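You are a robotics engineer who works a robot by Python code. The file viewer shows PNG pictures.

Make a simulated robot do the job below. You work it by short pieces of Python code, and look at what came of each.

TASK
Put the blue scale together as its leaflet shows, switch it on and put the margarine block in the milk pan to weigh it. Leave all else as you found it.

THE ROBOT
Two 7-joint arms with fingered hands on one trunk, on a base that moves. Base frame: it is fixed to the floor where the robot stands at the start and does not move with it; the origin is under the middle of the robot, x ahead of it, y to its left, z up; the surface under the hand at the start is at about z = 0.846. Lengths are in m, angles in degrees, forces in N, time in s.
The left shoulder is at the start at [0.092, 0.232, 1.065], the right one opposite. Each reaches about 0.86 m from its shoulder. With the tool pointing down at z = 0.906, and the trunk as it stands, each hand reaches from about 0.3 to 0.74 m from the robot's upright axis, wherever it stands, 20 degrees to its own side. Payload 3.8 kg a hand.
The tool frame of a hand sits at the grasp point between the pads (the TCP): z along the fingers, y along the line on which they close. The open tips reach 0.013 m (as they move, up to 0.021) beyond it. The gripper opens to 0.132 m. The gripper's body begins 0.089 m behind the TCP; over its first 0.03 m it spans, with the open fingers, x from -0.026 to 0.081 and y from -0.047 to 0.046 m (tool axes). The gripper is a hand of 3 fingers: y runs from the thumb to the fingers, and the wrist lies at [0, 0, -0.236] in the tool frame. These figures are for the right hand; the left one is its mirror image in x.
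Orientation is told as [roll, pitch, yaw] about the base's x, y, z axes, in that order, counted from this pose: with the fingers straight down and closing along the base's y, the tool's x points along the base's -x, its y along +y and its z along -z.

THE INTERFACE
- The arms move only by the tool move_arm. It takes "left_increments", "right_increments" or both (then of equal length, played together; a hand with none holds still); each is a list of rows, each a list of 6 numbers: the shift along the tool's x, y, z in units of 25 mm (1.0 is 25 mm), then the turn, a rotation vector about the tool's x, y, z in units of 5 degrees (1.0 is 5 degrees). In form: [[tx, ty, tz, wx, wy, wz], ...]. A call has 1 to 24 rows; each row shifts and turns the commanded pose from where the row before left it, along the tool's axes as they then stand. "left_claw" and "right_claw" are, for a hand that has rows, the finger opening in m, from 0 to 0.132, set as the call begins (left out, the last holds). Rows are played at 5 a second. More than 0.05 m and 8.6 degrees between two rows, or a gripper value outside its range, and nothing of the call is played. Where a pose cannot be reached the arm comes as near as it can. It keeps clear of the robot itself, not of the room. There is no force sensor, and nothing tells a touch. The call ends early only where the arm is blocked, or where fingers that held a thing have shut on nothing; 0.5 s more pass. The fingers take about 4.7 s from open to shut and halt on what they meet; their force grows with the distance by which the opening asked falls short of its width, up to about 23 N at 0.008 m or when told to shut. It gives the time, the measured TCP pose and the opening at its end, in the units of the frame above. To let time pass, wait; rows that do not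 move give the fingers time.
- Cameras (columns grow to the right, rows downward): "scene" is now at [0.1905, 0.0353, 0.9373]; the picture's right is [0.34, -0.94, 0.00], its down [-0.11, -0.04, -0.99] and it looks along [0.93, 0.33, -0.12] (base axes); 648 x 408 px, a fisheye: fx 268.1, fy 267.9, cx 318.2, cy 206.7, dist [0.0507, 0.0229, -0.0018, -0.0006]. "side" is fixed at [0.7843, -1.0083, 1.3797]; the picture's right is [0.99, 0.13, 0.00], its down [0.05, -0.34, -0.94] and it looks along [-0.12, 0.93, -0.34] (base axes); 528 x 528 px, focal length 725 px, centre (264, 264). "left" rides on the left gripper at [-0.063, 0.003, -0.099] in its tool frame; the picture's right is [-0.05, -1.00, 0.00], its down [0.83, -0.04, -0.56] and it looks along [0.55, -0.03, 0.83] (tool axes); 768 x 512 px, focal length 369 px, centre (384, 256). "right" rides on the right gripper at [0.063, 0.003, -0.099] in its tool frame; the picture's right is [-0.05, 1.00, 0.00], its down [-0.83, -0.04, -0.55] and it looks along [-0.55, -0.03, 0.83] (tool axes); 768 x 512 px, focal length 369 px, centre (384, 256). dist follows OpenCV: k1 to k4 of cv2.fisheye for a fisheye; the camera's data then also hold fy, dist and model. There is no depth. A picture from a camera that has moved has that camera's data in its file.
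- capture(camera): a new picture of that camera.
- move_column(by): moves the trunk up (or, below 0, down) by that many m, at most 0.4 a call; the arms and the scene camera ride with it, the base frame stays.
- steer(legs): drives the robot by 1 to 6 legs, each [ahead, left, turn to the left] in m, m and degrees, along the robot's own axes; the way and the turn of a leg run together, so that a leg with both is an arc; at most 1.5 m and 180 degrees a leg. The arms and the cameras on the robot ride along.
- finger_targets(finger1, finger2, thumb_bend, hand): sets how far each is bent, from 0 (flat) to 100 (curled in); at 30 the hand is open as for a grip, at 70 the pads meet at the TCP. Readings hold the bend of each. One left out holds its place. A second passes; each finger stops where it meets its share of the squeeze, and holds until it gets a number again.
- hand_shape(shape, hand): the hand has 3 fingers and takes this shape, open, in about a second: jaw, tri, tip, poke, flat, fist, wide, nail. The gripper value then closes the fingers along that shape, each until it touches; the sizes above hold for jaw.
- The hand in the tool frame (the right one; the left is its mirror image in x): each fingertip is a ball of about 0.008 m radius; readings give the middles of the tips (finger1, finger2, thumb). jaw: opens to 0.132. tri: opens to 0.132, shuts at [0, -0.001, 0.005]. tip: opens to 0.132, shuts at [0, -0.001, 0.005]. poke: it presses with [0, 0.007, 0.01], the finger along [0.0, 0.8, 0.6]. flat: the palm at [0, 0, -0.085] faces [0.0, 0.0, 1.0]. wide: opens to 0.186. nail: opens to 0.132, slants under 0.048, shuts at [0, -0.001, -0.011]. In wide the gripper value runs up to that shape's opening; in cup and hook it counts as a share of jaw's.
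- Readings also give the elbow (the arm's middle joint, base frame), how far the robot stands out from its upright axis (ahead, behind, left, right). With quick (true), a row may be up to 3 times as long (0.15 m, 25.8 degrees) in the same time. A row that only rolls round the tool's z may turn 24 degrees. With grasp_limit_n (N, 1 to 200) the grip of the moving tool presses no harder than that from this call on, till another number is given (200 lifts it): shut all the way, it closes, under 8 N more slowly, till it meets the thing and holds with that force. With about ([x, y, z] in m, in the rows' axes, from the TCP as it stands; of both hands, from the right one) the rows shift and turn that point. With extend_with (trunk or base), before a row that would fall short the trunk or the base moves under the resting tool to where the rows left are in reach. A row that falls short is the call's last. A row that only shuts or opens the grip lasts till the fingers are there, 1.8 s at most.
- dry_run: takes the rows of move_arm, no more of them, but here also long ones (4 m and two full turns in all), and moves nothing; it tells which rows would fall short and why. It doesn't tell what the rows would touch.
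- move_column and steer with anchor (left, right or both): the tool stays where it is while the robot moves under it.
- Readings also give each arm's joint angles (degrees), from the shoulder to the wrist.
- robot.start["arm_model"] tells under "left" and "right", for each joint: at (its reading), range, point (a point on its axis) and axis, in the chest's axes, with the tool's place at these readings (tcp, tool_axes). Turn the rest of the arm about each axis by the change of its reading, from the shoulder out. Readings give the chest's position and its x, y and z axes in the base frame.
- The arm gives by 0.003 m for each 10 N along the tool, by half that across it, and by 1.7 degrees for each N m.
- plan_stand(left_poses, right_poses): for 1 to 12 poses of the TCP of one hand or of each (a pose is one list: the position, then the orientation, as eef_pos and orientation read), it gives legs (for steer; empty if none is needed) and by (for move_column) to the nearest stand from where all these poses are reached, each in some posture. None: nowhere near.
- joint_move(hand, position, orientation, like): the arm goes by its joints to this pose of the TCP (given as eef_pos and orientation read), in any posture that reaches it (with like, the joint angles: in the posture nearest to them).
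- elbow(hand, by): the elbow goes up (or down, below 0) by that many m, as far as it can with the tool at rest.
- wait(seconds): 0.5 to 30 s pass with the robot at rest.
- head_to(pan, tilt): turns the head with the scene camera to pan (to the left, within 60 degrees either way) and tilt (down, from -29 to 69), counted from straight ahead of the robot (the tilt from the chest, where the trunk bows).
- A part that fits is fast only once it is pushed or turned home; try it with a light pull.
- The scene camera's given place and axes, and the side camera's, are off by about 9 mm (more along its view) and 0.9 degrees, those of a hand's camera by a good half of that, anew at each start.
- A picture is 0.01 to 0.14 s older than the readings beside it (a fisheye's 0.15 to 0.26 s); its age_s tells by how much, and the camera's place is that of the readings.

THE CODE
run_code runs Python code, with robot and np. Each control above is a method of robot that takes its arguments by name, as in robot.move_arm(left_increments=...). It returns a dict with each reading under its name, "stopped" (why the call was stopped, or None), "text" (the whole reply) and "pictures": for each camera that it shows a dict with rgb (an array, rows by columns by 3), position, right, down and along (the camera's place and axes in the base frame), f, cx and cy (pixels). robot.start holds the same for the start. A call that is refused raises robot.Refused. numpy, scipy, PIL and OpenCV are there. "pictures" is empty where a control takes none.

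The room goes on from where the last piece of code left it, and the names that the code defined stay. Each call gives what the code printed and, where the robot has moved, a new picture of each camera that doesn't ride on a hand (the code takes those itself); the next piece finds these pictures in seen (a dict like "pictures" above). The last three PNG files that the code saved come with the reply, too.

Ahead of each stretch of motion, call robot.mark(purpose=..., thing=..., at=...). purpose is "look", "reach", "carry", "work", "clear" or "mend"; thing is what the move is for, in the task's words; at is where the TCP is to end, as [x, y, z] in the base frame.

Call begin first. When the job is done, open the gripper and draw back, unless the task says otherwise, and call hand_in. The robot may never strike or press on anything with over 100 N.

Request:
begin()

```text
The code runs in /workdir/runs/start0.
time: 0.0
left_eef_pos: [0.3922, 0.2956, 1.0985]
left_orientation: [0.0, 0.0, 0.0]
left_opening: 0.132
left_shape: jaw
left_bend: [30.0, 30.0, 30.0]
left_fingertips: [[-0.0116, 0.074, 0.005], [0.0124, 0.0733, 0.0053], [-0.0007, -0.075, 0.0039]]
left_joint angles: [143.3, 93.4, -71.8, 109.1, -55.7, 115.2, -34.1]
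left_elbow: [0.2237, 0.4983, 1.1947]
right_eef_pos: [0.4827, -0.1532, 0.9806]
right_orientation: [0.0, -0.1, 0.0]
right_opening: 0.1321
right_shape: jaw
right_bend: [30.0, 30.0, 30.0]
right_fingertips: [[0.0118, 0.0744, 0.0058], [-0.0121, 0.0731, 0.005], [0.0005, -0.0745, 0.0038]]
right_joint angles: [110.7, 60.1, -45.7, 103.6, -79.6, 115.2, 161.6]
right_elbow: [0.3709, -0.3988, 1.087]
trunk travel left (down, up): [-0.351, 0.131]
robot x, y, heading: [0.0005, 0.0007, 0.3]
stands out: [0.529, 0.28, 0.566, 0.471]
chest position: [0.0454, -0.0008, 1.0494]
chest axes: [[0.8747, 0.0, -0.4846], [0.0, 1.0, 0.0], [0.4846, 0.0, 0.8747]]
head pan, tilt: [19.7, 7.0]
at 0 s; pictures: scene, side
```

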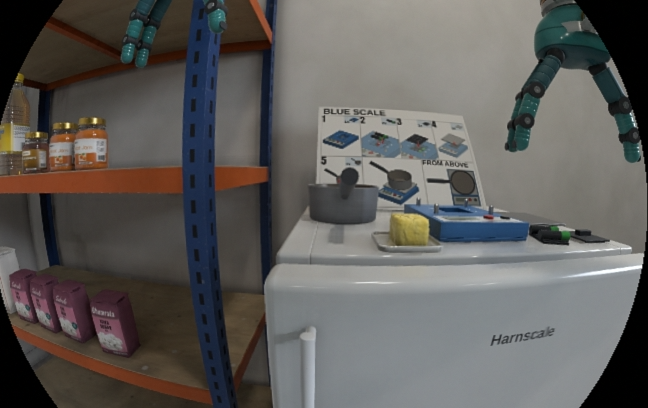

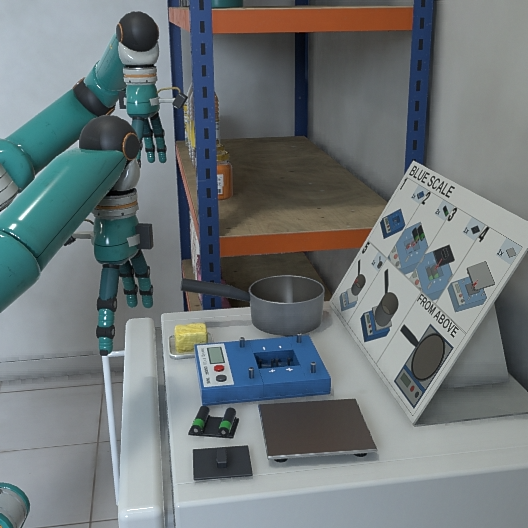

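```python
from PIL import Image
import cv2, json
print(robot.start.keys())
print(robot.start['arm_model'])
P={}
for c in ['scene','side','left','right']:
    r=robot.capture(camera=c)
    P[c]=r['pictures'][c]
    print(c,{k:v for k,v in P[c].items() if k!='rgb'})
Image.fromarray(P['right']['rgb']).save('r.png')
Image.fromarray(P['left']['rgb']).save('l.png')
Image.fromarray(P['scene']['rgb'][90:270,290:630]).resize((1360,720),Image.LANCZOS).save('s.png')
```

```text
dict_keys(['stopped', 'text', 'time', 'left_eef_pos', 'left_orientation', 'left_opening', 'left_shape', 'left_bend', 'left_fingertips', 'left_joint angles', 'left_elbow', 'right_eef_pos', 'right_orientation', 'right_opening', 'right_shape', 'right_bend', 'right_fingertips', 'right_joint angles', 'right_elbow', 'trunk travel left (down, up)', 'robot x, y, heading', 'stands out', 'chest position', 'chest axes', 'head pan, tilt', 'pictures', 'arm_model'])
{'left': {'at': [143.25, 93.38, -71.81, 109.13, -55.75, 115.16, -34.13], 'range': [[-66.0, 170.0], [-23.0, 147.0], [-147.0, 147.0], [2.0, 144.0], [-164.0, 164.0], [-115.0, 115.0], [-172.0, 172.0]], 'point': [[0.02, 0.1739, 0.0], [0.0322, 0.232, 0.0351], [0.046, 0.3163, 0.0805], [0.0872, 0.4984, 0.2107], [0.1168, 0.4467, 0.2907], [0.165, 0.2952, 0.4159], [0.1917, 0.2952, 0.3677]], 'axis': [[0.0, -0.9553, -0.2955], [-0.8013, -0.1768, 0.5716], [-0.1428, -0.8712, -0.4697], [0.9426, 0.025, -0.333], [-0.2384, 0.7487, -0.6186], [0.7238, 0.5617, 0.4008], [-0.4847, 0.0004, 0.8747]], 'slides': [False, False, False, False, False, False, False], 'tcp': [0.2796, 0.2951, 0.2091], 'tool_axes': [[-0.8747, -0.0006, -0.4847], [-0.0003, 1.0, -0.0007], [0.4847, -0.0004, -0.8747]]}, 'right': {'at': [110.68, 60.07, -45.74, 103.6, -79.61, 115.16, 161.64], 'range': [[-66.0, 170.0],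 [-23.0, 147.0], [-147.0, 147.0], [2.0, 144.0], [-164.0, 164.0], [-115.0, 115.0], [-172.0, 172.0]], 'point': [[0.02, -0.1739, 0.0], [0.0391, -0.2348, 0.0264], [0.1054, -0.2902, 0.0697], [0.2663, -0.3976, 0.1896], [0.2915, -0.3271, 0.2555], [0.3001, -0.1533, 0.3587], [0.3268, -0.1533, 0.3106]], 'axis': [[0.0, -0.9553, 0.2955], [0.3532, -0.2765, -0.8938], [0.6856, -0.5736, 0.4483], [-0.6972, -0.3401, 0.6311], [0.0424, 0.8592, 0.5099], [-0.8296, 0.3147, -0.4613], [0.4859, -0.0002, -0.874]], 'slides': [False, False, False, False, False, False, False], 'tcp': [0.4149, -0.1533, 0.1521], 'tool_axes': [[-0.874, -0.0002, -0.4859], [-0.0001, 1.0, -0.0002], [0.4859, -0.0002, -0.874]]}}
scene {'position': array([0.1905, 0.0353, 0.9373]), 'right': array([ 0.3363, -0.9417,  0.    ]), 'down': array([-0.1149, -0.041 , -0.9925]), 'along': array([ 0.9347,  0.3338, -0.122 ]), 'f': 268.1, 'cx': 318.2, 'cy': 206.7, 'fy': 267.9, 'dist': array([ 0.0507,  0.0229, -0.0018, -0.0006]), 'model': 'fisheye', 'age_s': 0.199}
side {'position': array([ 0.7843, -1.0083,  1.3797]), 'right': array([0.9913, 0.1313, 0.    ]), 'down': array([ 0.0451, -0.3409, -0.939 ]), 'along': array([-0.1233,  0.9309, -0.3439]), 'f': 725.3, 'cx': 264.0, 'cy': 264.0, 'age_s': 0.089}
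left {'position': array([0.4549, 0.2995, 1.1957]), 'right': array([ 0.0528, -0.9986,  0.0025]), 'down': array([-0.8307, -0.0426,  0.5551]), 'along': array([-0.5542, -0.0314, -0.8318]), 'f': 369.4, 'cx': 384.0, 'cy': 256.0, 'age_s': 0.046}
right {'position': array([ 0.4199, -0.1499,  1.0815]), 'right': array([ 0.0522,  0.9987, -0.0011]), 'down': array([ 0.8291, -0.0428,  0.5574]), 'along': array([ 0.5567, -0.03  , -0.8302]), 'f': 369.4, 'cx': 384.0, 'cy': 256.0, 'age_s': 0.033}
at 0 s; pictures: r.png, l.png, s.png
```

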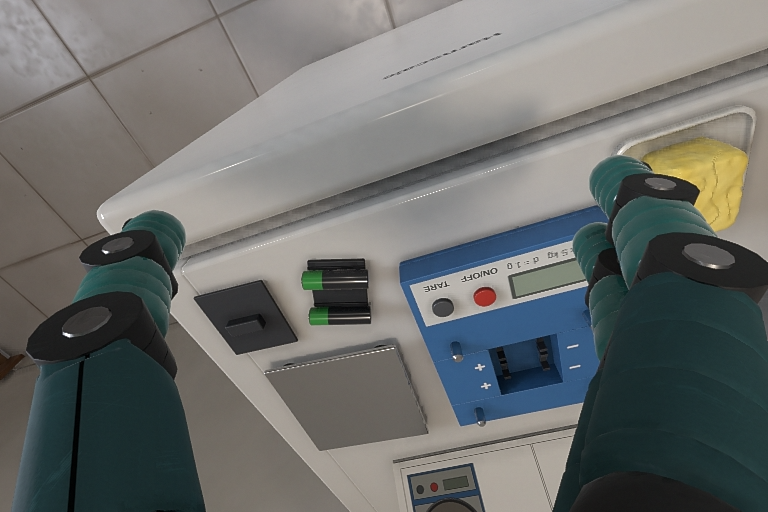

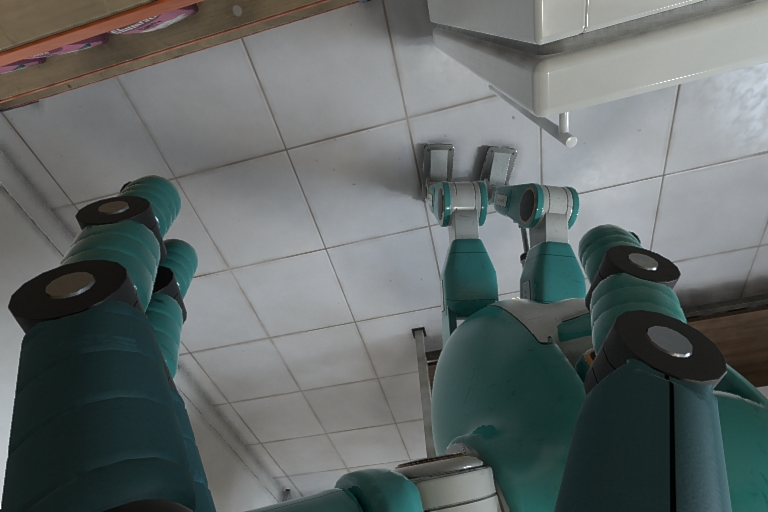

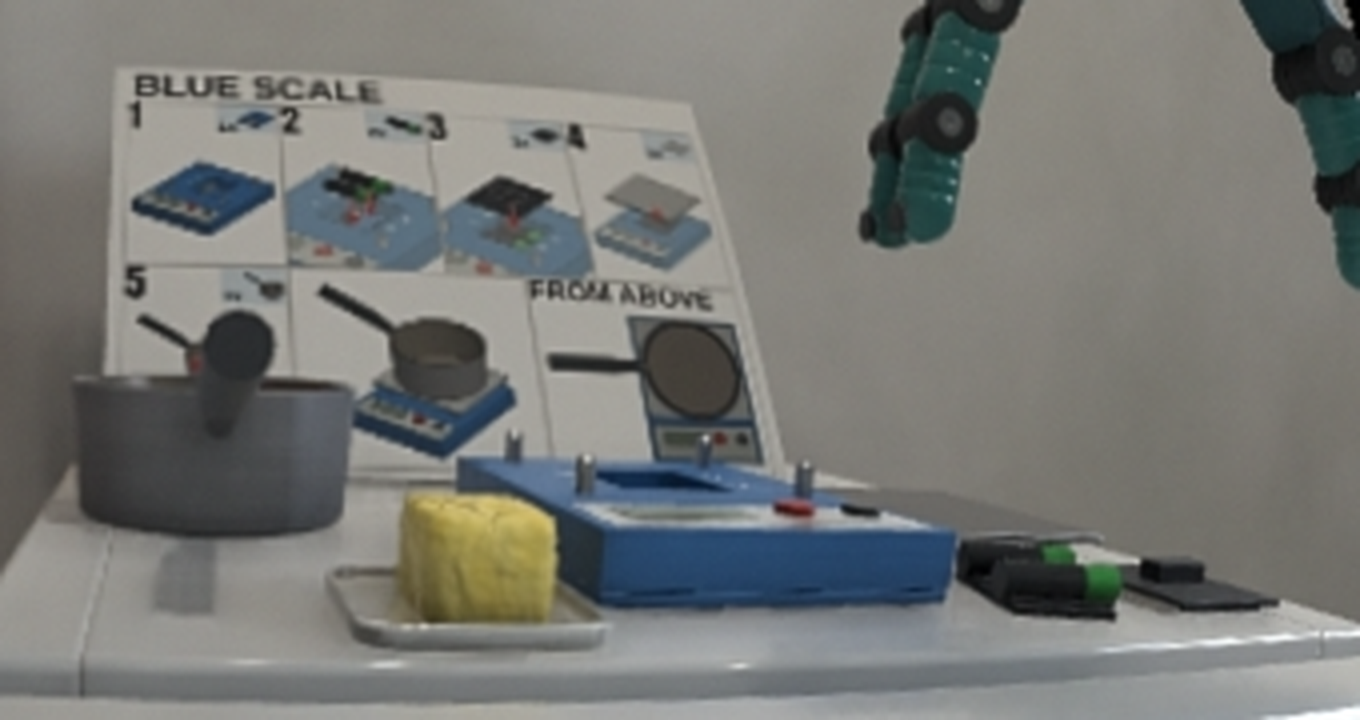

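```python
def crop(p,x0,y0,x1,y1,s,name,rot=0):
    im=Image.fromarray(p['rgb'][y0:y1,x0:x1]).resize((int((x1-x0)*s),int((y1-y0)*s)),Image.BICUBIC)
    if rot: im=im.rotate(rot,expand=True)
    im.save(name)
crop(P['side'],320,150,528,430,5,'a.png')
crop(P['side'],150,260,400,500,5,'b.png')
crop(P['right'],180,190,620,512,3,'c.png')
```

```text
at 0 s; pictures: a.png, b.png, c.png
```

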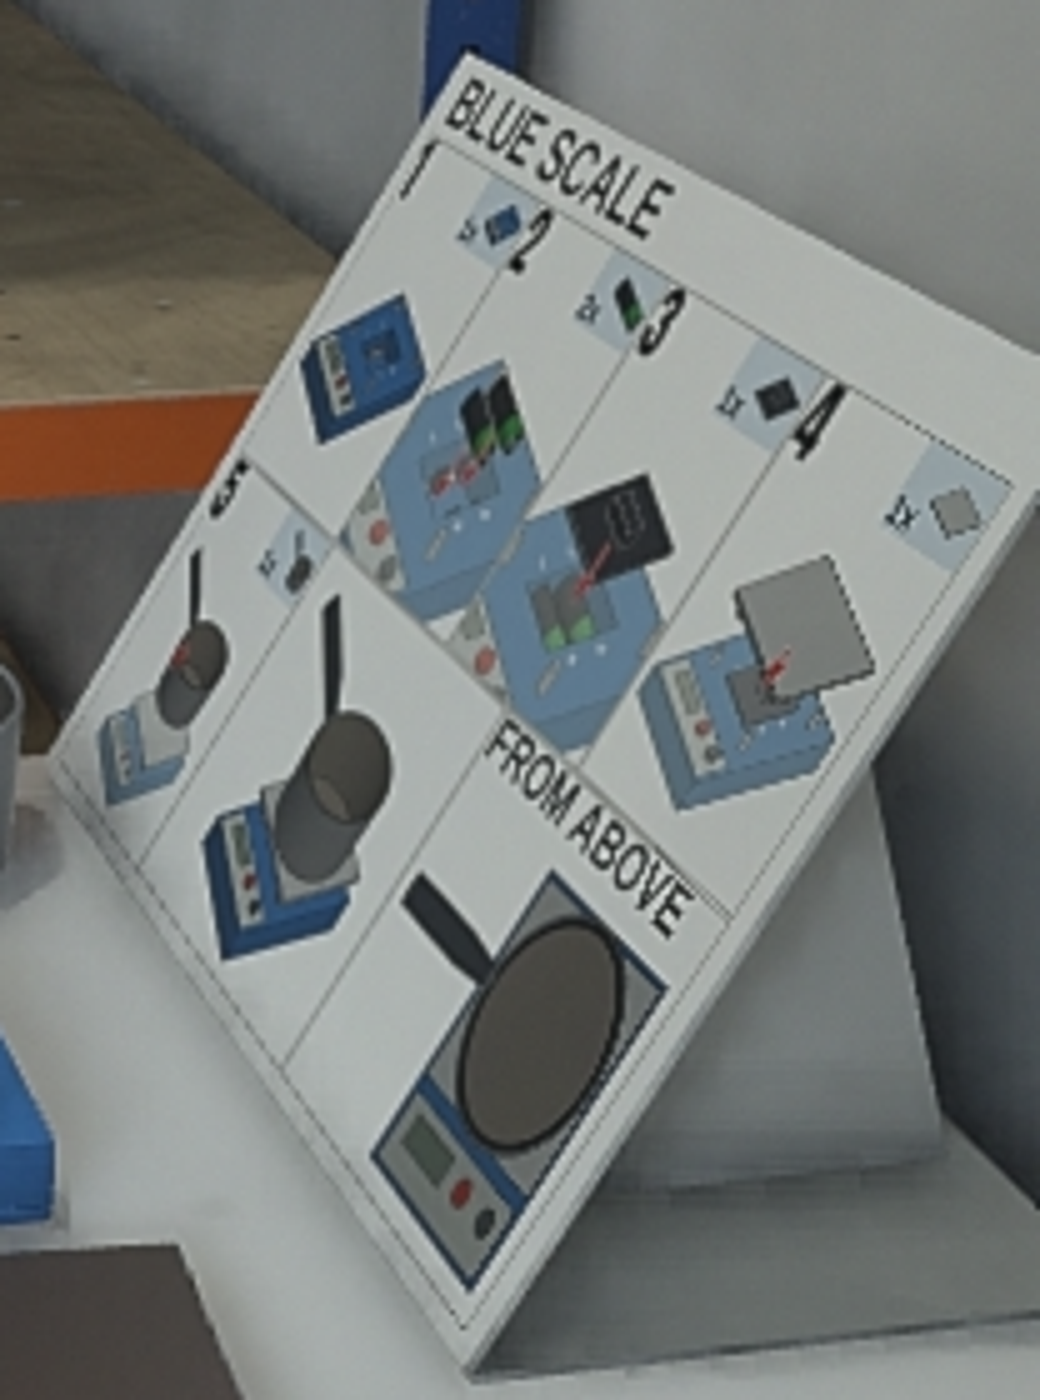

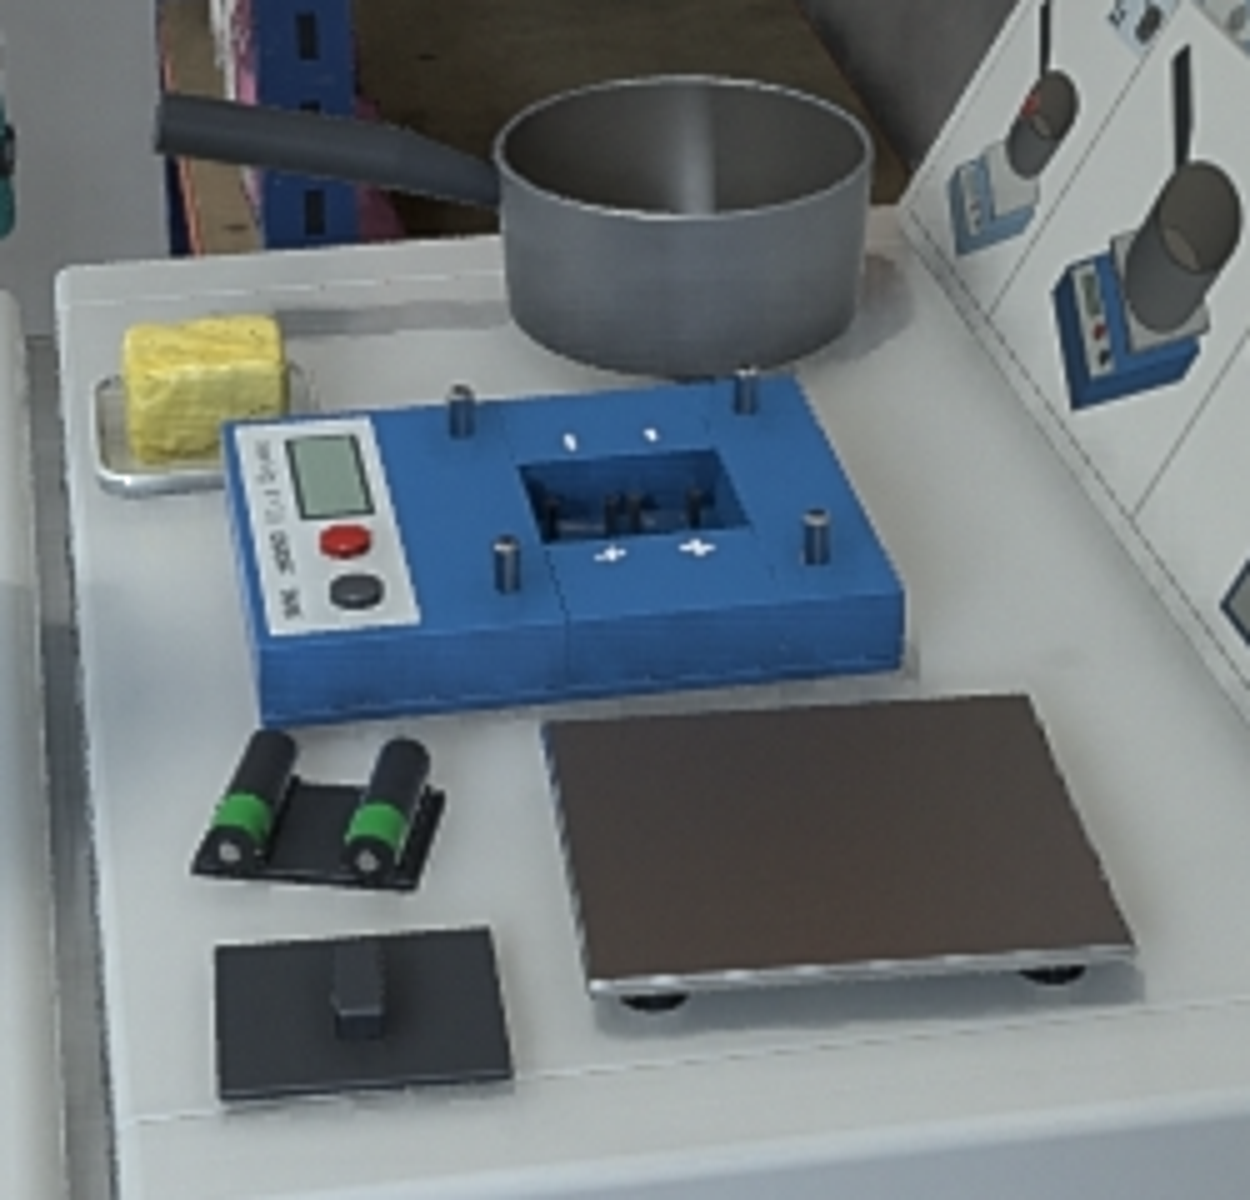

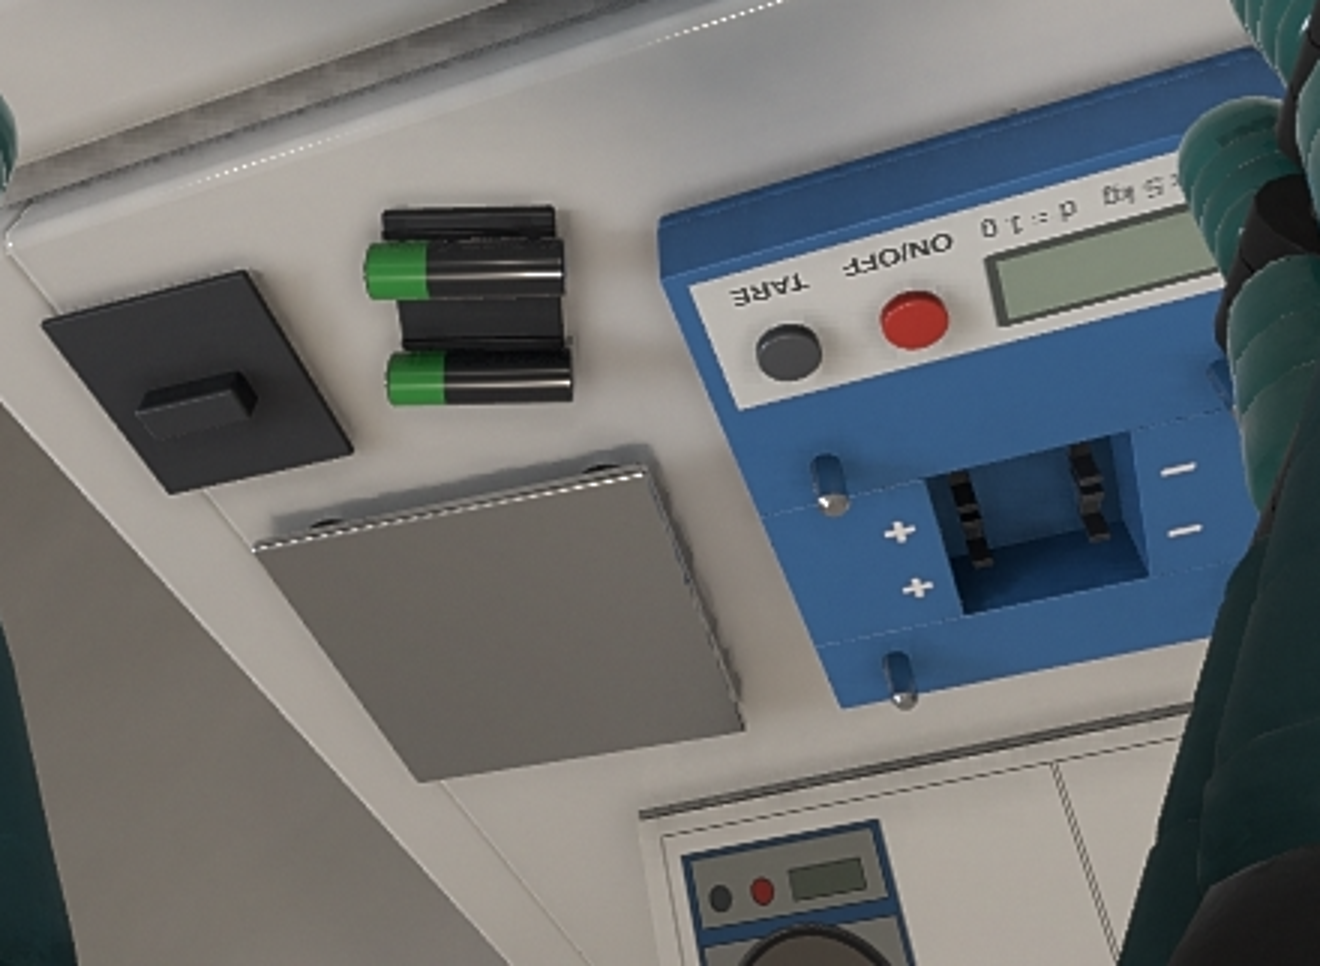

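```python
from scipy.spatial.transform import Rotation as Rot
from scipy.optimize import least_squares
np.set_printoptions(precision=4,suppress=True,linewidth=160)
def camR(p):
    M=np.array([p['right'],p['down'],p['along']]).T
    u,s,vt=np.linalg.svd(M); return u@vt
def proj(p,X,d=None):
    R=camR(p); t=np.array(p['position'])
    if d is not None:
        t=t+R@d[:3]; R=R@Rot.from_rotvec(d[3:6]).as_matrix()
    c=(np.atleast_2d(X)-t)@R
    if p.get('model')=='fisheye':
        r=np.hypot(c[:,0],c[:,1]); th=np.arctan2(r,c[:,2]); k=p['dist']
        td=th*(1+k[0]*th**2+k[1]*th**4+k[2]*th**6+k[3]*th**8)
        o=np.stack([p['cx']+p['f']*td*c[:,0]/r,p['cy']+p['fy']*td*c[:,1]/r],1)
    else:
        o=np.stack([p['cx']+p['f']*c[:,0]/c[:,2],p['cy']+p['f']*c[:,1]/c[:,2]],1)
    return o if np.ndim(X)>1 else o[0]
def ray(p,uv,d=None):
    R=camR(p); t=np.array(p['position'])
    if d is not None:
        t=t+R@d[:3]; R=R@Rot.from_rotvec(d[3:6]).as_matrix()
    if p.get('model')=='fisheye':
        x=(uv[0]-p['cx'])/p['f']; y=(uv[1]-p['cy'])/p['fy']; td=np.hypot(x,y); th=td;k=p['dist']
        for i in range(30): th=td/(1+k[0]*th**2+k[1]*th**4+k[2]*th**6+k[3]*th**8)
        v=np.array([np.sin(th)*x/td,np.sin(th)*y/td,np.cos(th)])
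    else:
        v=np.array([(uv[0]-p['cx'])/p['f'],(uv[1]-p['cy'])/p['f'],1]); v/=np.linalg.norm(v)
    return t,R@v
def onz(p,uv,z,d=None):
    t,v=ray(p,uv,d); return t+v*(z-t[2])/v[2]
def tri(rays):
    A=np.zeros((3,3));b=np.zeros(3)
    for t,v in rays:
        M=np.eye(3)-np.outer(v,v);A+=M;b+=M@t
    return np.linalg.solve(A,b)
PIC={'side0':P['side'],'r0':P['right'],'sc0':P['scene']}
CAM={'side0':'side','r0':'right','sc0':'scene'}
S=lambda x,y:('side0',(150+x/5,260+y/5)); Rr=lambda x,y:('r0',(180+x/3,190+y/3)); C=lambda x,y:('sc0',(290+x/4,90+y/4))
OBS={
'red':[S(345,540),Rr(914,321),C(795,507)],
'tare':[S(357,589),Rr(789,353),C(860,508)],
'sFR':[S(259,647),Rr(663,279),C(955,531)],
'sBR':[S(903,590),Rr(842,708)],
'sFL':[S(222,424),C(603,530)],
'sBL':[S(795,375),C(458,458)],
'pFR':[S(507,541),Rr(833,505),C(805,463)],
'pBR':[S(817,513),Rr(905,700),C(706,436)],
'pFL':[S(460,388),C(586,457)],
'pBL':[S(746,370),C(514,432)],
'bFL':[S(519,465),Rr(1130,432)],
'bBL':[S(718,449),Rr(1148,575)],
'bBR':[S(751,527),Rr(964,614)],
'bFR':[S(543,545),Rr(924,477)],
'cFL':[S(216,946),Rr(246,272)],
'cBL':[S(491,927),Rr(352,452)],
'cBR':[S(512,1076),Rr(171,493)],
'cFR':[S(220,1097),Rr(43,324),C(1279,599)],
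'plFL':[S(543,722),Rr(644,472)],
'plBL':[S(1029,695),Rr(742,730)],
'plBR':[S(1135,947),Rr(419,782)],
'plFR':[S(590,984),Rr(253,550)],
'plus1':[S(610,553),Rr(900,532)],
'plus2':[S(697,547),Rr(917,587)],
'min1':[S(571,441),Rr(1178,469)],
'min2':[S(651,434),Rr(1184,530)],
}
D={c:np.zeros(6) for c in ['side','scene','right','left']}
SIG={'side':(0.007,0.012,0.012),'scene':(0.007,0.012,0.012),'right':(0.004,0.006,0.007),'left':(0.004,0.006,0.007)}
def bundle(extra=None,verbose=True):
    global X
    names=[n for n in OBS if len(OBS[n])>1]; cams=list(D)
    x0=np.concatenate([D[c] for c in cams]+[tri([ray(PIC[k],uv,D[CAM[k]]) for k,uv in OBS[n]]) for n in names])
    def un(x): return {c:x[6*i:6*i+6] for i,c in enumerate(cams)},{n:x[6*len(cams)+3*i:6*len(cams)+3*i+3] for i,n in enumerate(names)}
    def f(x):
        d,Xs=un(x); r=[]
        for c in cams:
            s=SIG[c]; r+=list(d[c]/np.array([s[0],s[0],s[1],s[2],s[2],s[2]]))
        for n in names:
            for k,uv in OBS[n]: r+=list((proj(PIC[k],Xs[n],d[CAM[k]])-uv)/0.6)
        if extra: r+=list(extra(d,Xs))
        return np.array(r)
    s=least_squares(f,x0,loss='soft_l1',f_scale=2,x_scale=0.01)
    d,X=un(s.x); D.update(d)
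    if verbose:
        for c in cams: print(c,D[c][:3]*1000,np.degrees(D[c][3:]))
        for n in names: print(n,X[n],[ (k,round(float(np.linalg.norm(proj(PIC[k],X[n],D[CAM[k]])-uv)),1)) for k,uv in OBS[n]])
bundle()
crop(P['right'],560,130,768,300,6,'a.png')
crop(P['right'],60,180,230,330,6,'b.png')
for tip in robot.start['right_fingertips']:
    Rt=np.diag([-1,1,-1.]); print(proj(P['right'],np.array(robot.start['right_eef_pos'])+Rt@tip))
```

```text
side [-0.7931  1.7058 -1.5588] [ 0.4031 -0.0783  0.1527]
scene [ 1.815  -0.7555 -4.4773] [-0.394  -0.0104 -0.5745]
right [1.1222 0.4065 0.1884] [-0.1758  0.0062  0.0198]
left [-0. -0. -0.] [-0.  0.  0.]
red [ 0.5938 -0.087   0.8817] [('side0', 0.1), ('r0', 0.1), ('sc0', 0.1)]
tare [ 0.6026 -0.1158  0.8815] [('side0', 0.1), ('r0', 0.1), ('sc0', 0.1)]
sFR [ 0.5809 -0.1455  0.8783] [('side0', 0.1), ('r0', 0.1), ('sc0', 0.1)]
sBR [ 0.7558 -0.0933  0.8801] [('side0', 0.2), ('r0', 0.1)]
sFL [ 0.5396 -0.0091  0.8781] [('side0', 0.3), ('sc0', 0.2)]
sBL [0.7149 0.0434 0.8799] [('side0', 0.2), ('sc0', 0.2)]
pFR [ 0.6439 -0.1047  0.8933] [('side0', 0.4), ('r0', 0.2), ('sc0', 0.2)]
pBR [ 0.7295 -0.0789  0.8944] [('side0', 0.5), ('r0', 0.4), ('sc0', 0.4)]
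pFL [ 0.615  -0.0089  0.8941] [('side0', 0.2), ('sc0', 0.3)]
pBL [0.7014 0.0169 0.8941] [('side0', 0.3), ('sc0', 0.3)]
bFL [ 0.6363 -0.0271  0.8791] [('side0', 0.4), ('r0', 0.2)]
bBL [ 0.6952 -0.0097  0.879 ] [('side0', 0.0), ('r0', 0.0)]
bBR [ 0.7097 -0.0604  0.8797] [('side0', 0.1), ('r0', 0.0)]
bFR [ 0.6506 -0.0781  0.8792] [('side0', 0.1), ('r0', 0.1)]
cFL [ 0.592  -0.2529  0.8545] [('side0', 0.2), ('r0', 0.1)]
cBL [ 0.659  -0.2374  0.8552] [('side0', 0.5), ('r0', 0.3)]
cBR [ 0.6737 -0.2955  0.8546] [('side0', 0.3), ('r0', 0.2)]
cFR [ 0.6067 -0.3118  0.854 ] [('side0', 0.1), ('r0', 0.1), ('sc0', 0.1)]
plFL [ 0.6608 -0.1525  0.8648] [('side0', 0.0), ('r0', 0.0)]
plBL [ 0.7919 -0.1231  0.8656] [('side0', 0.2), ('r0', 0.1)]
plBR [ 0.8194 -0.2405  0.8657] [('side0', 0.1), ('r0', 0.1)]
plFR [ 0.6889 -0.2713  0.8646] [('side0', 0.0), ('r0', 0.0)]
plus1 [ 0.6708 -0.0829  0.8805] [('side0', 0.1), ('r0', 0.1)]
plus2 [ 0.6954 -0.0757  0.8803] [('side0', 0.2), ('r0', 0.1)]
min1 [ 0.65   -0.0121  0.8801] [('side0', 0.0), ('r0', 0.0)]
min2 [ 0.674  -0.0052  0.8806] [('side0', 0.0), ('r0', 0.0)]
[621.3299 190.9055]
[597.5853 256.2335]
[162.4609 245.9088]
at 0 s; pictures: a.png, b.png
```

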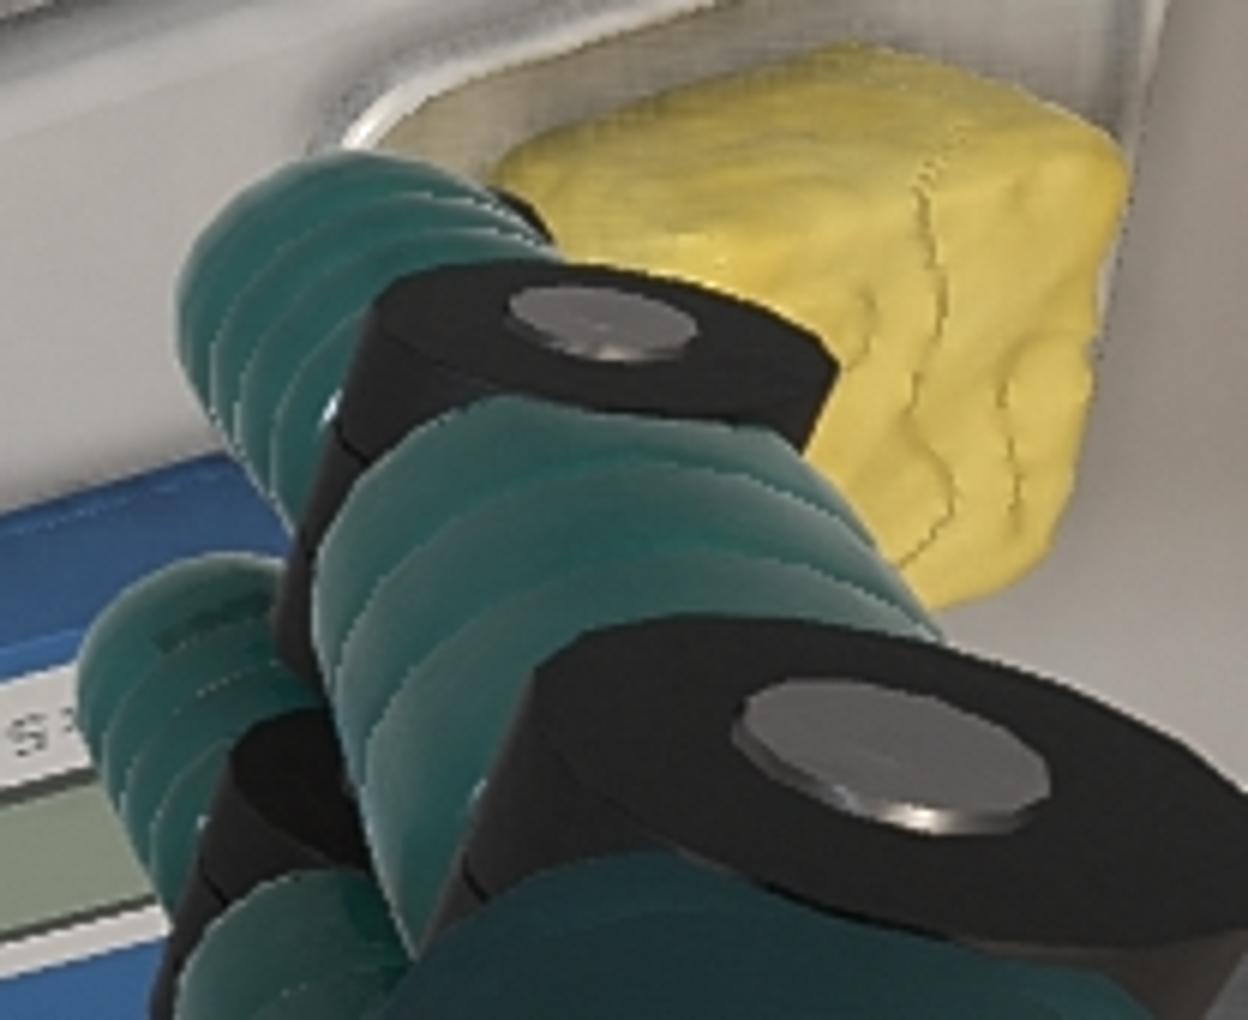

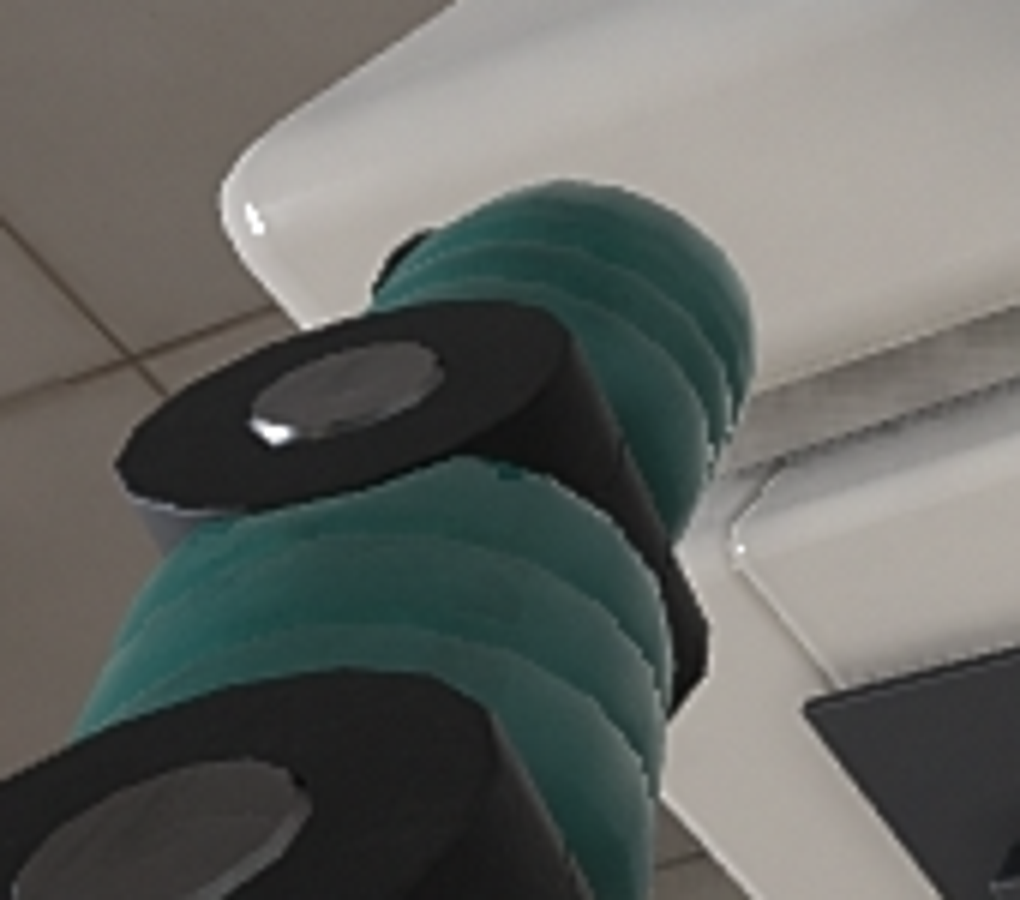

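```python
crop(P['side'],80,270,170,365,10,'a.png')
crop(P['side'],120,110,190,175,12,'b.png')
im=Image.new('RGB',(1500,1100))
im.paste(Image.fromarray(P['scene']['rgb'][115:170,498:648]).resize((1500,550),Image.BICUBIC),(0,0))
im.paste(Image.fromarray(P['scene']['rgb'][15:70,100:250]).resize((1500,550),Image.BICUBIC),(0,550))
im.save('c.png')
R0=np.diag([-1,1,-1.])
def Rof(o): return Rot.from_euler('xyz',o,degrees=True).as_matrix()@R0
def oof(R): return Rot.from_matrix(R@R0.T).as_euler('xyz',degrees=True)
st=robot.start
for h in ['right','left']:
    for tip in st[h+'_fingertips']:
        W=np.array(st[h+'_eef_pos'])+Rof(st[h+'_orientation'])@tip
        print(h,W,proj(P['side'],W,D['side']),proj(P['scene'],W,D['scene']))
```

```text
right [ 0.4709 -0.0788  0.9748] [134.6662 302.4308] [518.2346 143.421 ]
right [ 0.4948 -0.0801  0.9756] [150.5076 303.0408] [511.411  144.9907]
right [ 0.4822 -0.2277  0.9768] [107.7261 347.2851] [630.3786 153.2976]
left [0.4038 0.3696 1.0935] [165.6384 157.9468] [141.3075  63.3594]
left [0.3798 0.3689 1.0932] [153.7251 157.884 ] [126.8907  58.7058]
left [0.3929 0.2206 1.0946] [138.0759 173.7606] [216.8242  26.7145]
at 0 s; pictures: a.png, b.png, c.png
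```

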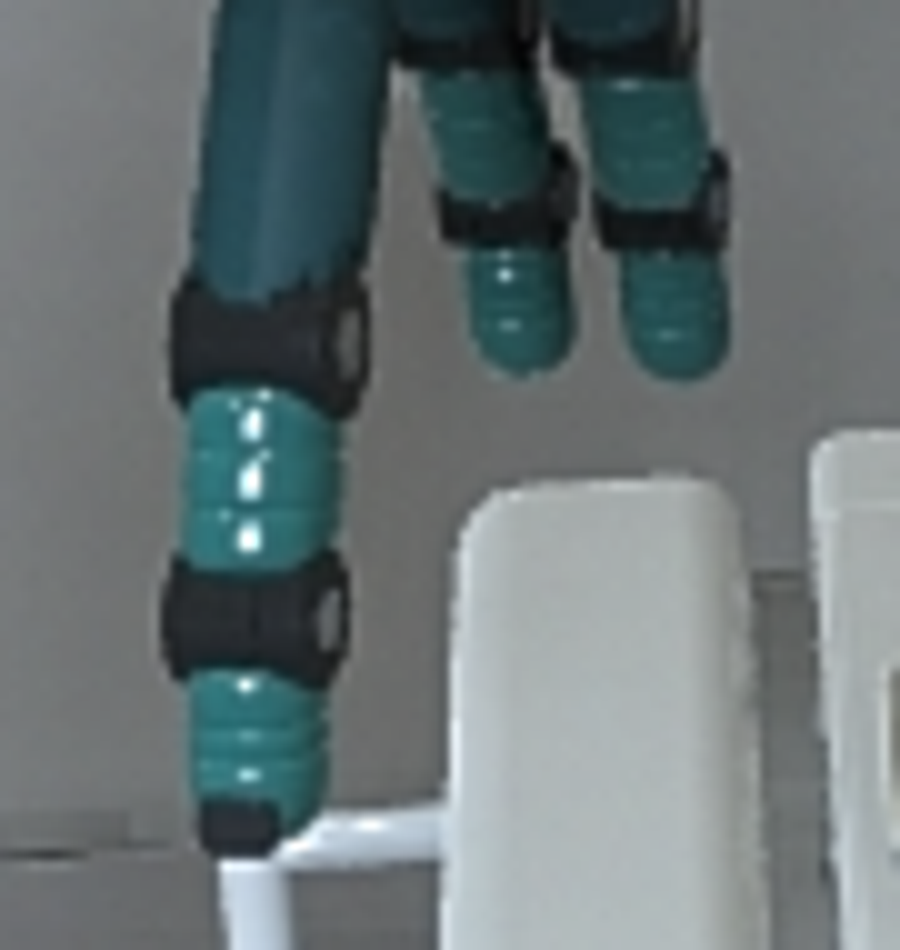

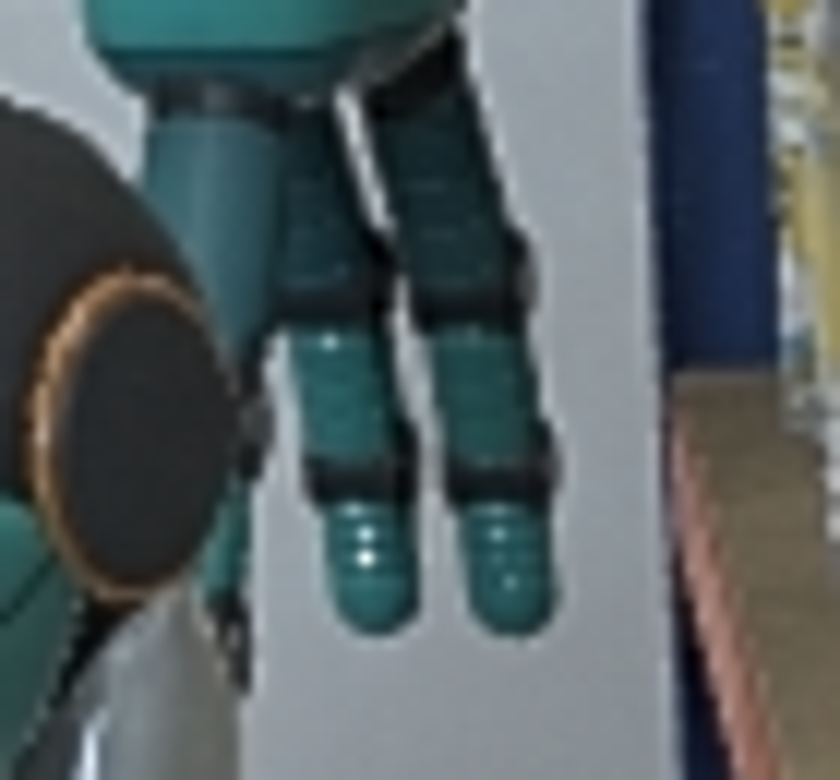

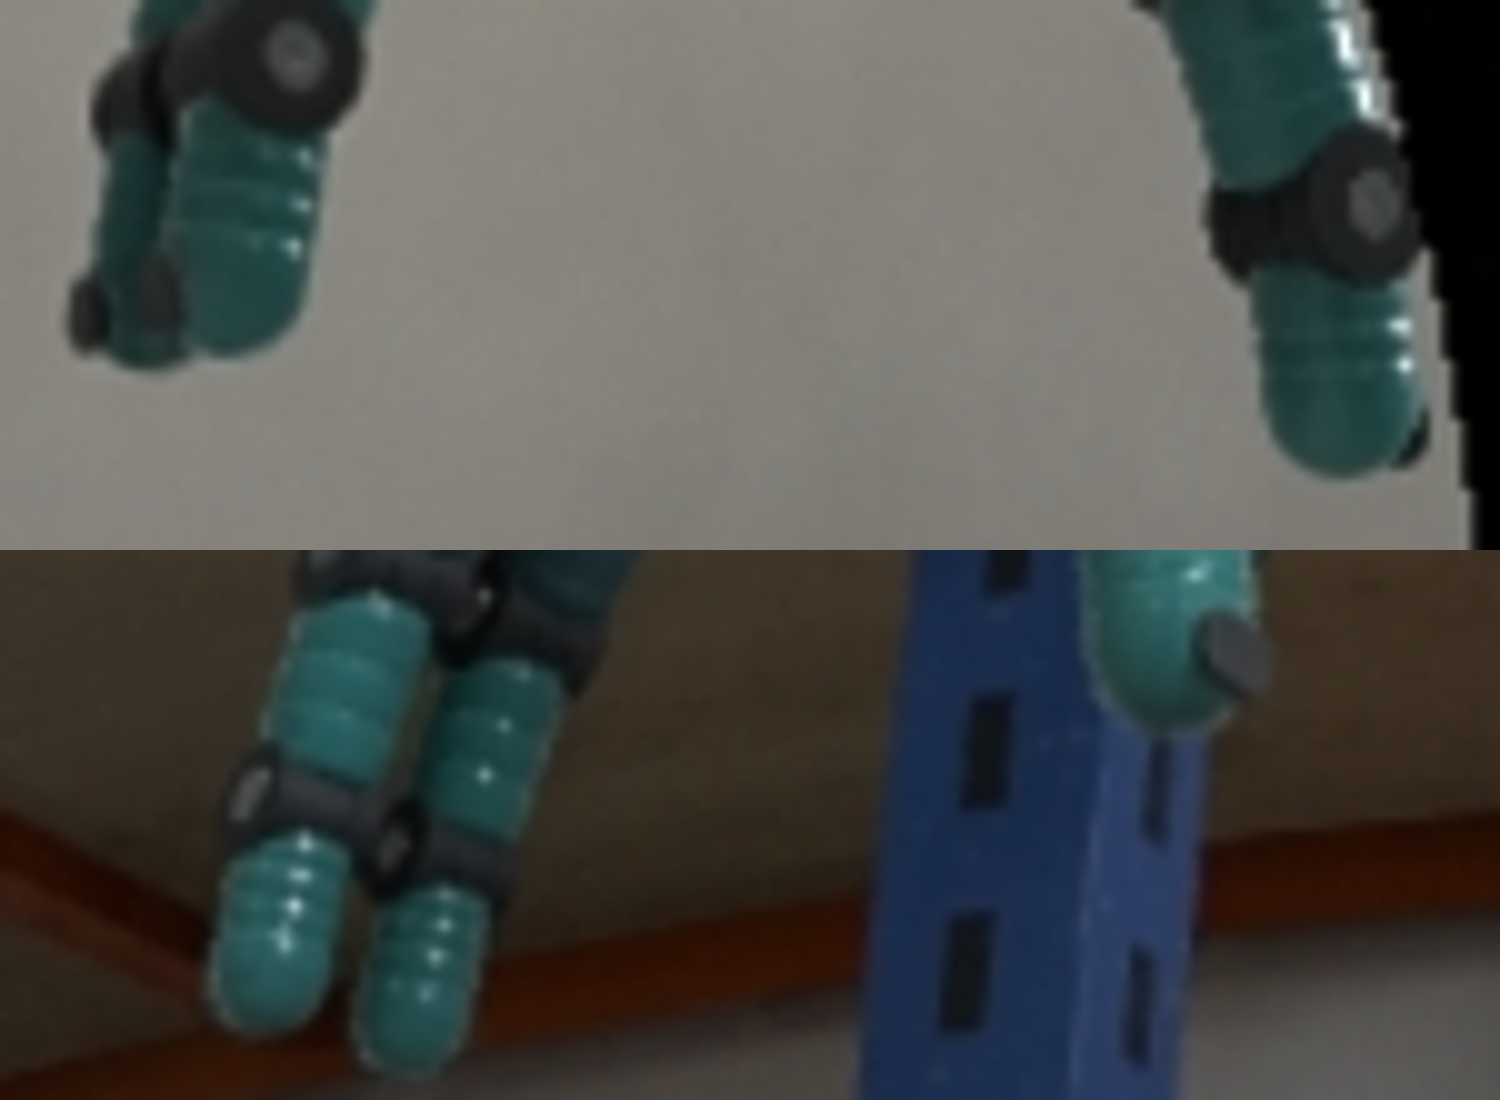

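```python
def tipsW(rd,h): return [np.array(rd[h+'_eef_pos'])+Rof(rd[h+'_orientation'])@np.array(t) for t in rd[h+'_fingertips']]
nomR=[[0.012,0.074,0.005],[-0.012,0.074,0.005],[0,-0.075,0.004]]
tr=[np.array(st['right_eef_pos'])+Rof(st['right_orientation'])@np.array(t) for t in nomR]
tl=tipsW(st,'left')
KNOWN=[('side0',tr[0],(132.4,302.3),0.8),('side0',tr[1],(147.6,302.7),0.8),('side0',tr[2],(105.9,348.6),0.8),('side0',tl[0],(162.7,159.3),0.8),('side0',tl[1],(151.4,159.3),0.8),
('sc0',tr[0],(521.2,143.2),1),('sc0',tr[1],(513.5,145.2),1),('sc0',tr[2],(631.8,154.7),1),('sc0',tl[0],(141.2,61.5),1),('sc0',tl[1],(126.8,57),1),('sc0',tl[2],(217.2,24.5),1)]
def ballc(p,pts):
    V=np.array([ray(p,q)[1] for q in pts]); a=np.linalg.lstsq(V,np.ones(len(V)),rcond=None)[0]
    c=a/np.linalg.norm(a); ang=np.arccos(1/np.linalg.norm(a))
    return proj(p,p['position']+c),ang
e1=[(560+x/6,130+y/6) for x,y in [(175,300),(200,230),(260,175),(345,150),(185,365)]]
e2=[(560+x/6,130+y/6) for x,y in [(77,690),(100,625),(160,575),(230,552),(85,740)]]
e3=[(60+x/6,180+y/6) for x,y in [(565,180),(640,197),(720,255),(757,340),(748,395)]]
for e,t in zip([e1,e2,e3],tr):
    c,a=ballc(P['right'],e); print(c,np.sin(a)*np.linalg.norm(t-P['right']['position']),proj(P['right'],t))
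    KNOWN.append(('r0',t,tuple(c),2.0))
LEVEL=[['sFR','sBR','sFL','sBL','bFL','bBL','bBR','bFR'],['plFL','plBL','plBR','plFR'],['cFL','cBL','cBR','cFR'],['pFR','pBR','pFL','pBL']]
def extra(d,Xs):
    r=[]
    for k,W,uv,s in KNOWN: r+=list((proj(PIC[k],W,d[CAM[k]])-uv)/s)
    for g in LEVEL:
        z=np.array([Xs[n][2] for n in g]); r+=list((z-z.mean())/0.0003)
    return r
bundle(extra)
print(np.array(extra(D,X))[:28])
crop(P['side'],180,395,260,485,14,'a.png')
crop(P['right'],290,250,385,335,14,'b.png')
crop(P['scene'],520,210,620,255,14,'c.png')
```

```text
[616.1666 179.546 ] 0.00738701678191191 [621.5434 191.4307]
[600.0087 246.226 ] 0.00832341045785846 [600.3366 255.9366]
[154.6455 237.8757] 0.009216683589462562 [161.8825 246.927 ]
side [ 4.3495  1.305  -8.4444] [ 0.365  -0.0903  0.5899]
scene [-0.6587 -2.7275 -2.9719] [-0.8356  0.1346 -0.6323]
right [2.019  3.4691 1.0414] [ 0.108  -0.1023  0.0893]
left [0. 0. 0.] [0. 0. 0.]
red [ 0.597  -0.0864  0.8807] [('side0', 0.1), ('r0', 0.0), ('sc0', 0.1)]
tare [ 0.6058 -0.1154  0.8805] [('side0', 0.2), ('r0', 0.2), ('sc0', 0.2)]
sFR [ 0.5837 -0.1452  0.8776] [('side0', 0.1), ('r0', 0.0), ('sc0', 0.1)]
sBR [ 0.7604 -0.0929  0.8777] [('side0', 0.3), ('r0', 0.3)]
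sFL [ 0.5426 -0.0076  0.8775] [('side0', 0.4), ('sc0', 0.1)]
sBL [0.7193 0.045  0.8776] [('side0', 0.3), ('sc0', 0.3)]
pFR [ 0.6473 -0.1043  0.8923] [('side0', 0.4), ('r0', 0.3), ('sc0', 0.3)]
pBR [ 0.734  -0.0784  0.8924] [('side0', 0.5), ('r0', 0.3), ('sc0', 0.4)]
pFL [ 0.6186 -0.0074  0.8924] [('side0', 0.5), ('sc0', 0.2)]
pBL [0.7057 0.0182 0.8923] [('side0', 0.3), ('sc0', 0.2)]
bFL [ 0.64   -0.0261  0.8776] [('side0', 0.4), ('r0', 0.2)]
bBL [ 0.6991 -0.009   0.8775] [('side0', 0.2), ('r0', 0.1)]
bBR [ 0.714  -0.0597  0.8776] [('side0', 0.1), ('r0', 0.1)]
bFR [ 0.6543 -0.0775  0.8776] [('side0', 0.1), ('r0', 0.1)]
cFL [ 0.5946 -0.2533  0.8533] [('side0', 0.3), ('r0', 0.1)]
cBL [ 0.6623 -0.2379  0.8534] [('side0', 0.6), ('r0', 0.3)]
cBR [ 0.6767 -0.2963  0.8532] [('side0', 0.4), ('r0', 0.2)]
cFR [ 0.6092 -0.3125  0.8532] [('side0', 0.3), ('r0', 0.2), ('sc0', 0.2)]
plFL [ 0.6643 -0.1524  0.8632] [('side0', 0.0), ('r0', 0.0)]
plBL [ 0.7965 -0.1231  0.8632] [('side0', 0.1), ('r0', 0.0)]
plBR [ 0.8239 -0.2414  0.8632] [('side0', 0.1), ('r0', 0.2)]
plFR [ 0.6922 -0.272   0.8632] [('side0', 0.1), ('r0', 0.1)]
plus1 [ 0.6746 -0.0824  0.8789] [('side0', 0.1), ('r0', 0.1)]
plus2 [ 0.6994 -0.0752  0.8786] [('side0', 0.1), ('r0', 0.1)]
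min1 [ 0.6538 -0.0111  0.8786] [('side0', 0.1), ('r0', 0.0)]
min2 [ 0.678  -0.0041  0.8789] [('side0', 0.0), ('r0', 0.0)]
[-0.3076  0.393   0.8061  0.7065 -0.0347 -0.642   0.1797 -0.4107 -0.512  -0.377  -0.0841 -0.2172 -0.6189 -0.099   0.386  -0.2961 -0.1704  0.129  -0.3186
 -0.0395  0.459   0.2714  0.8405  0.1155 -1.4696 -0.0373  0.1113 -0.1681]
at 0 s; pictures: a.png, b.png, c.png
```

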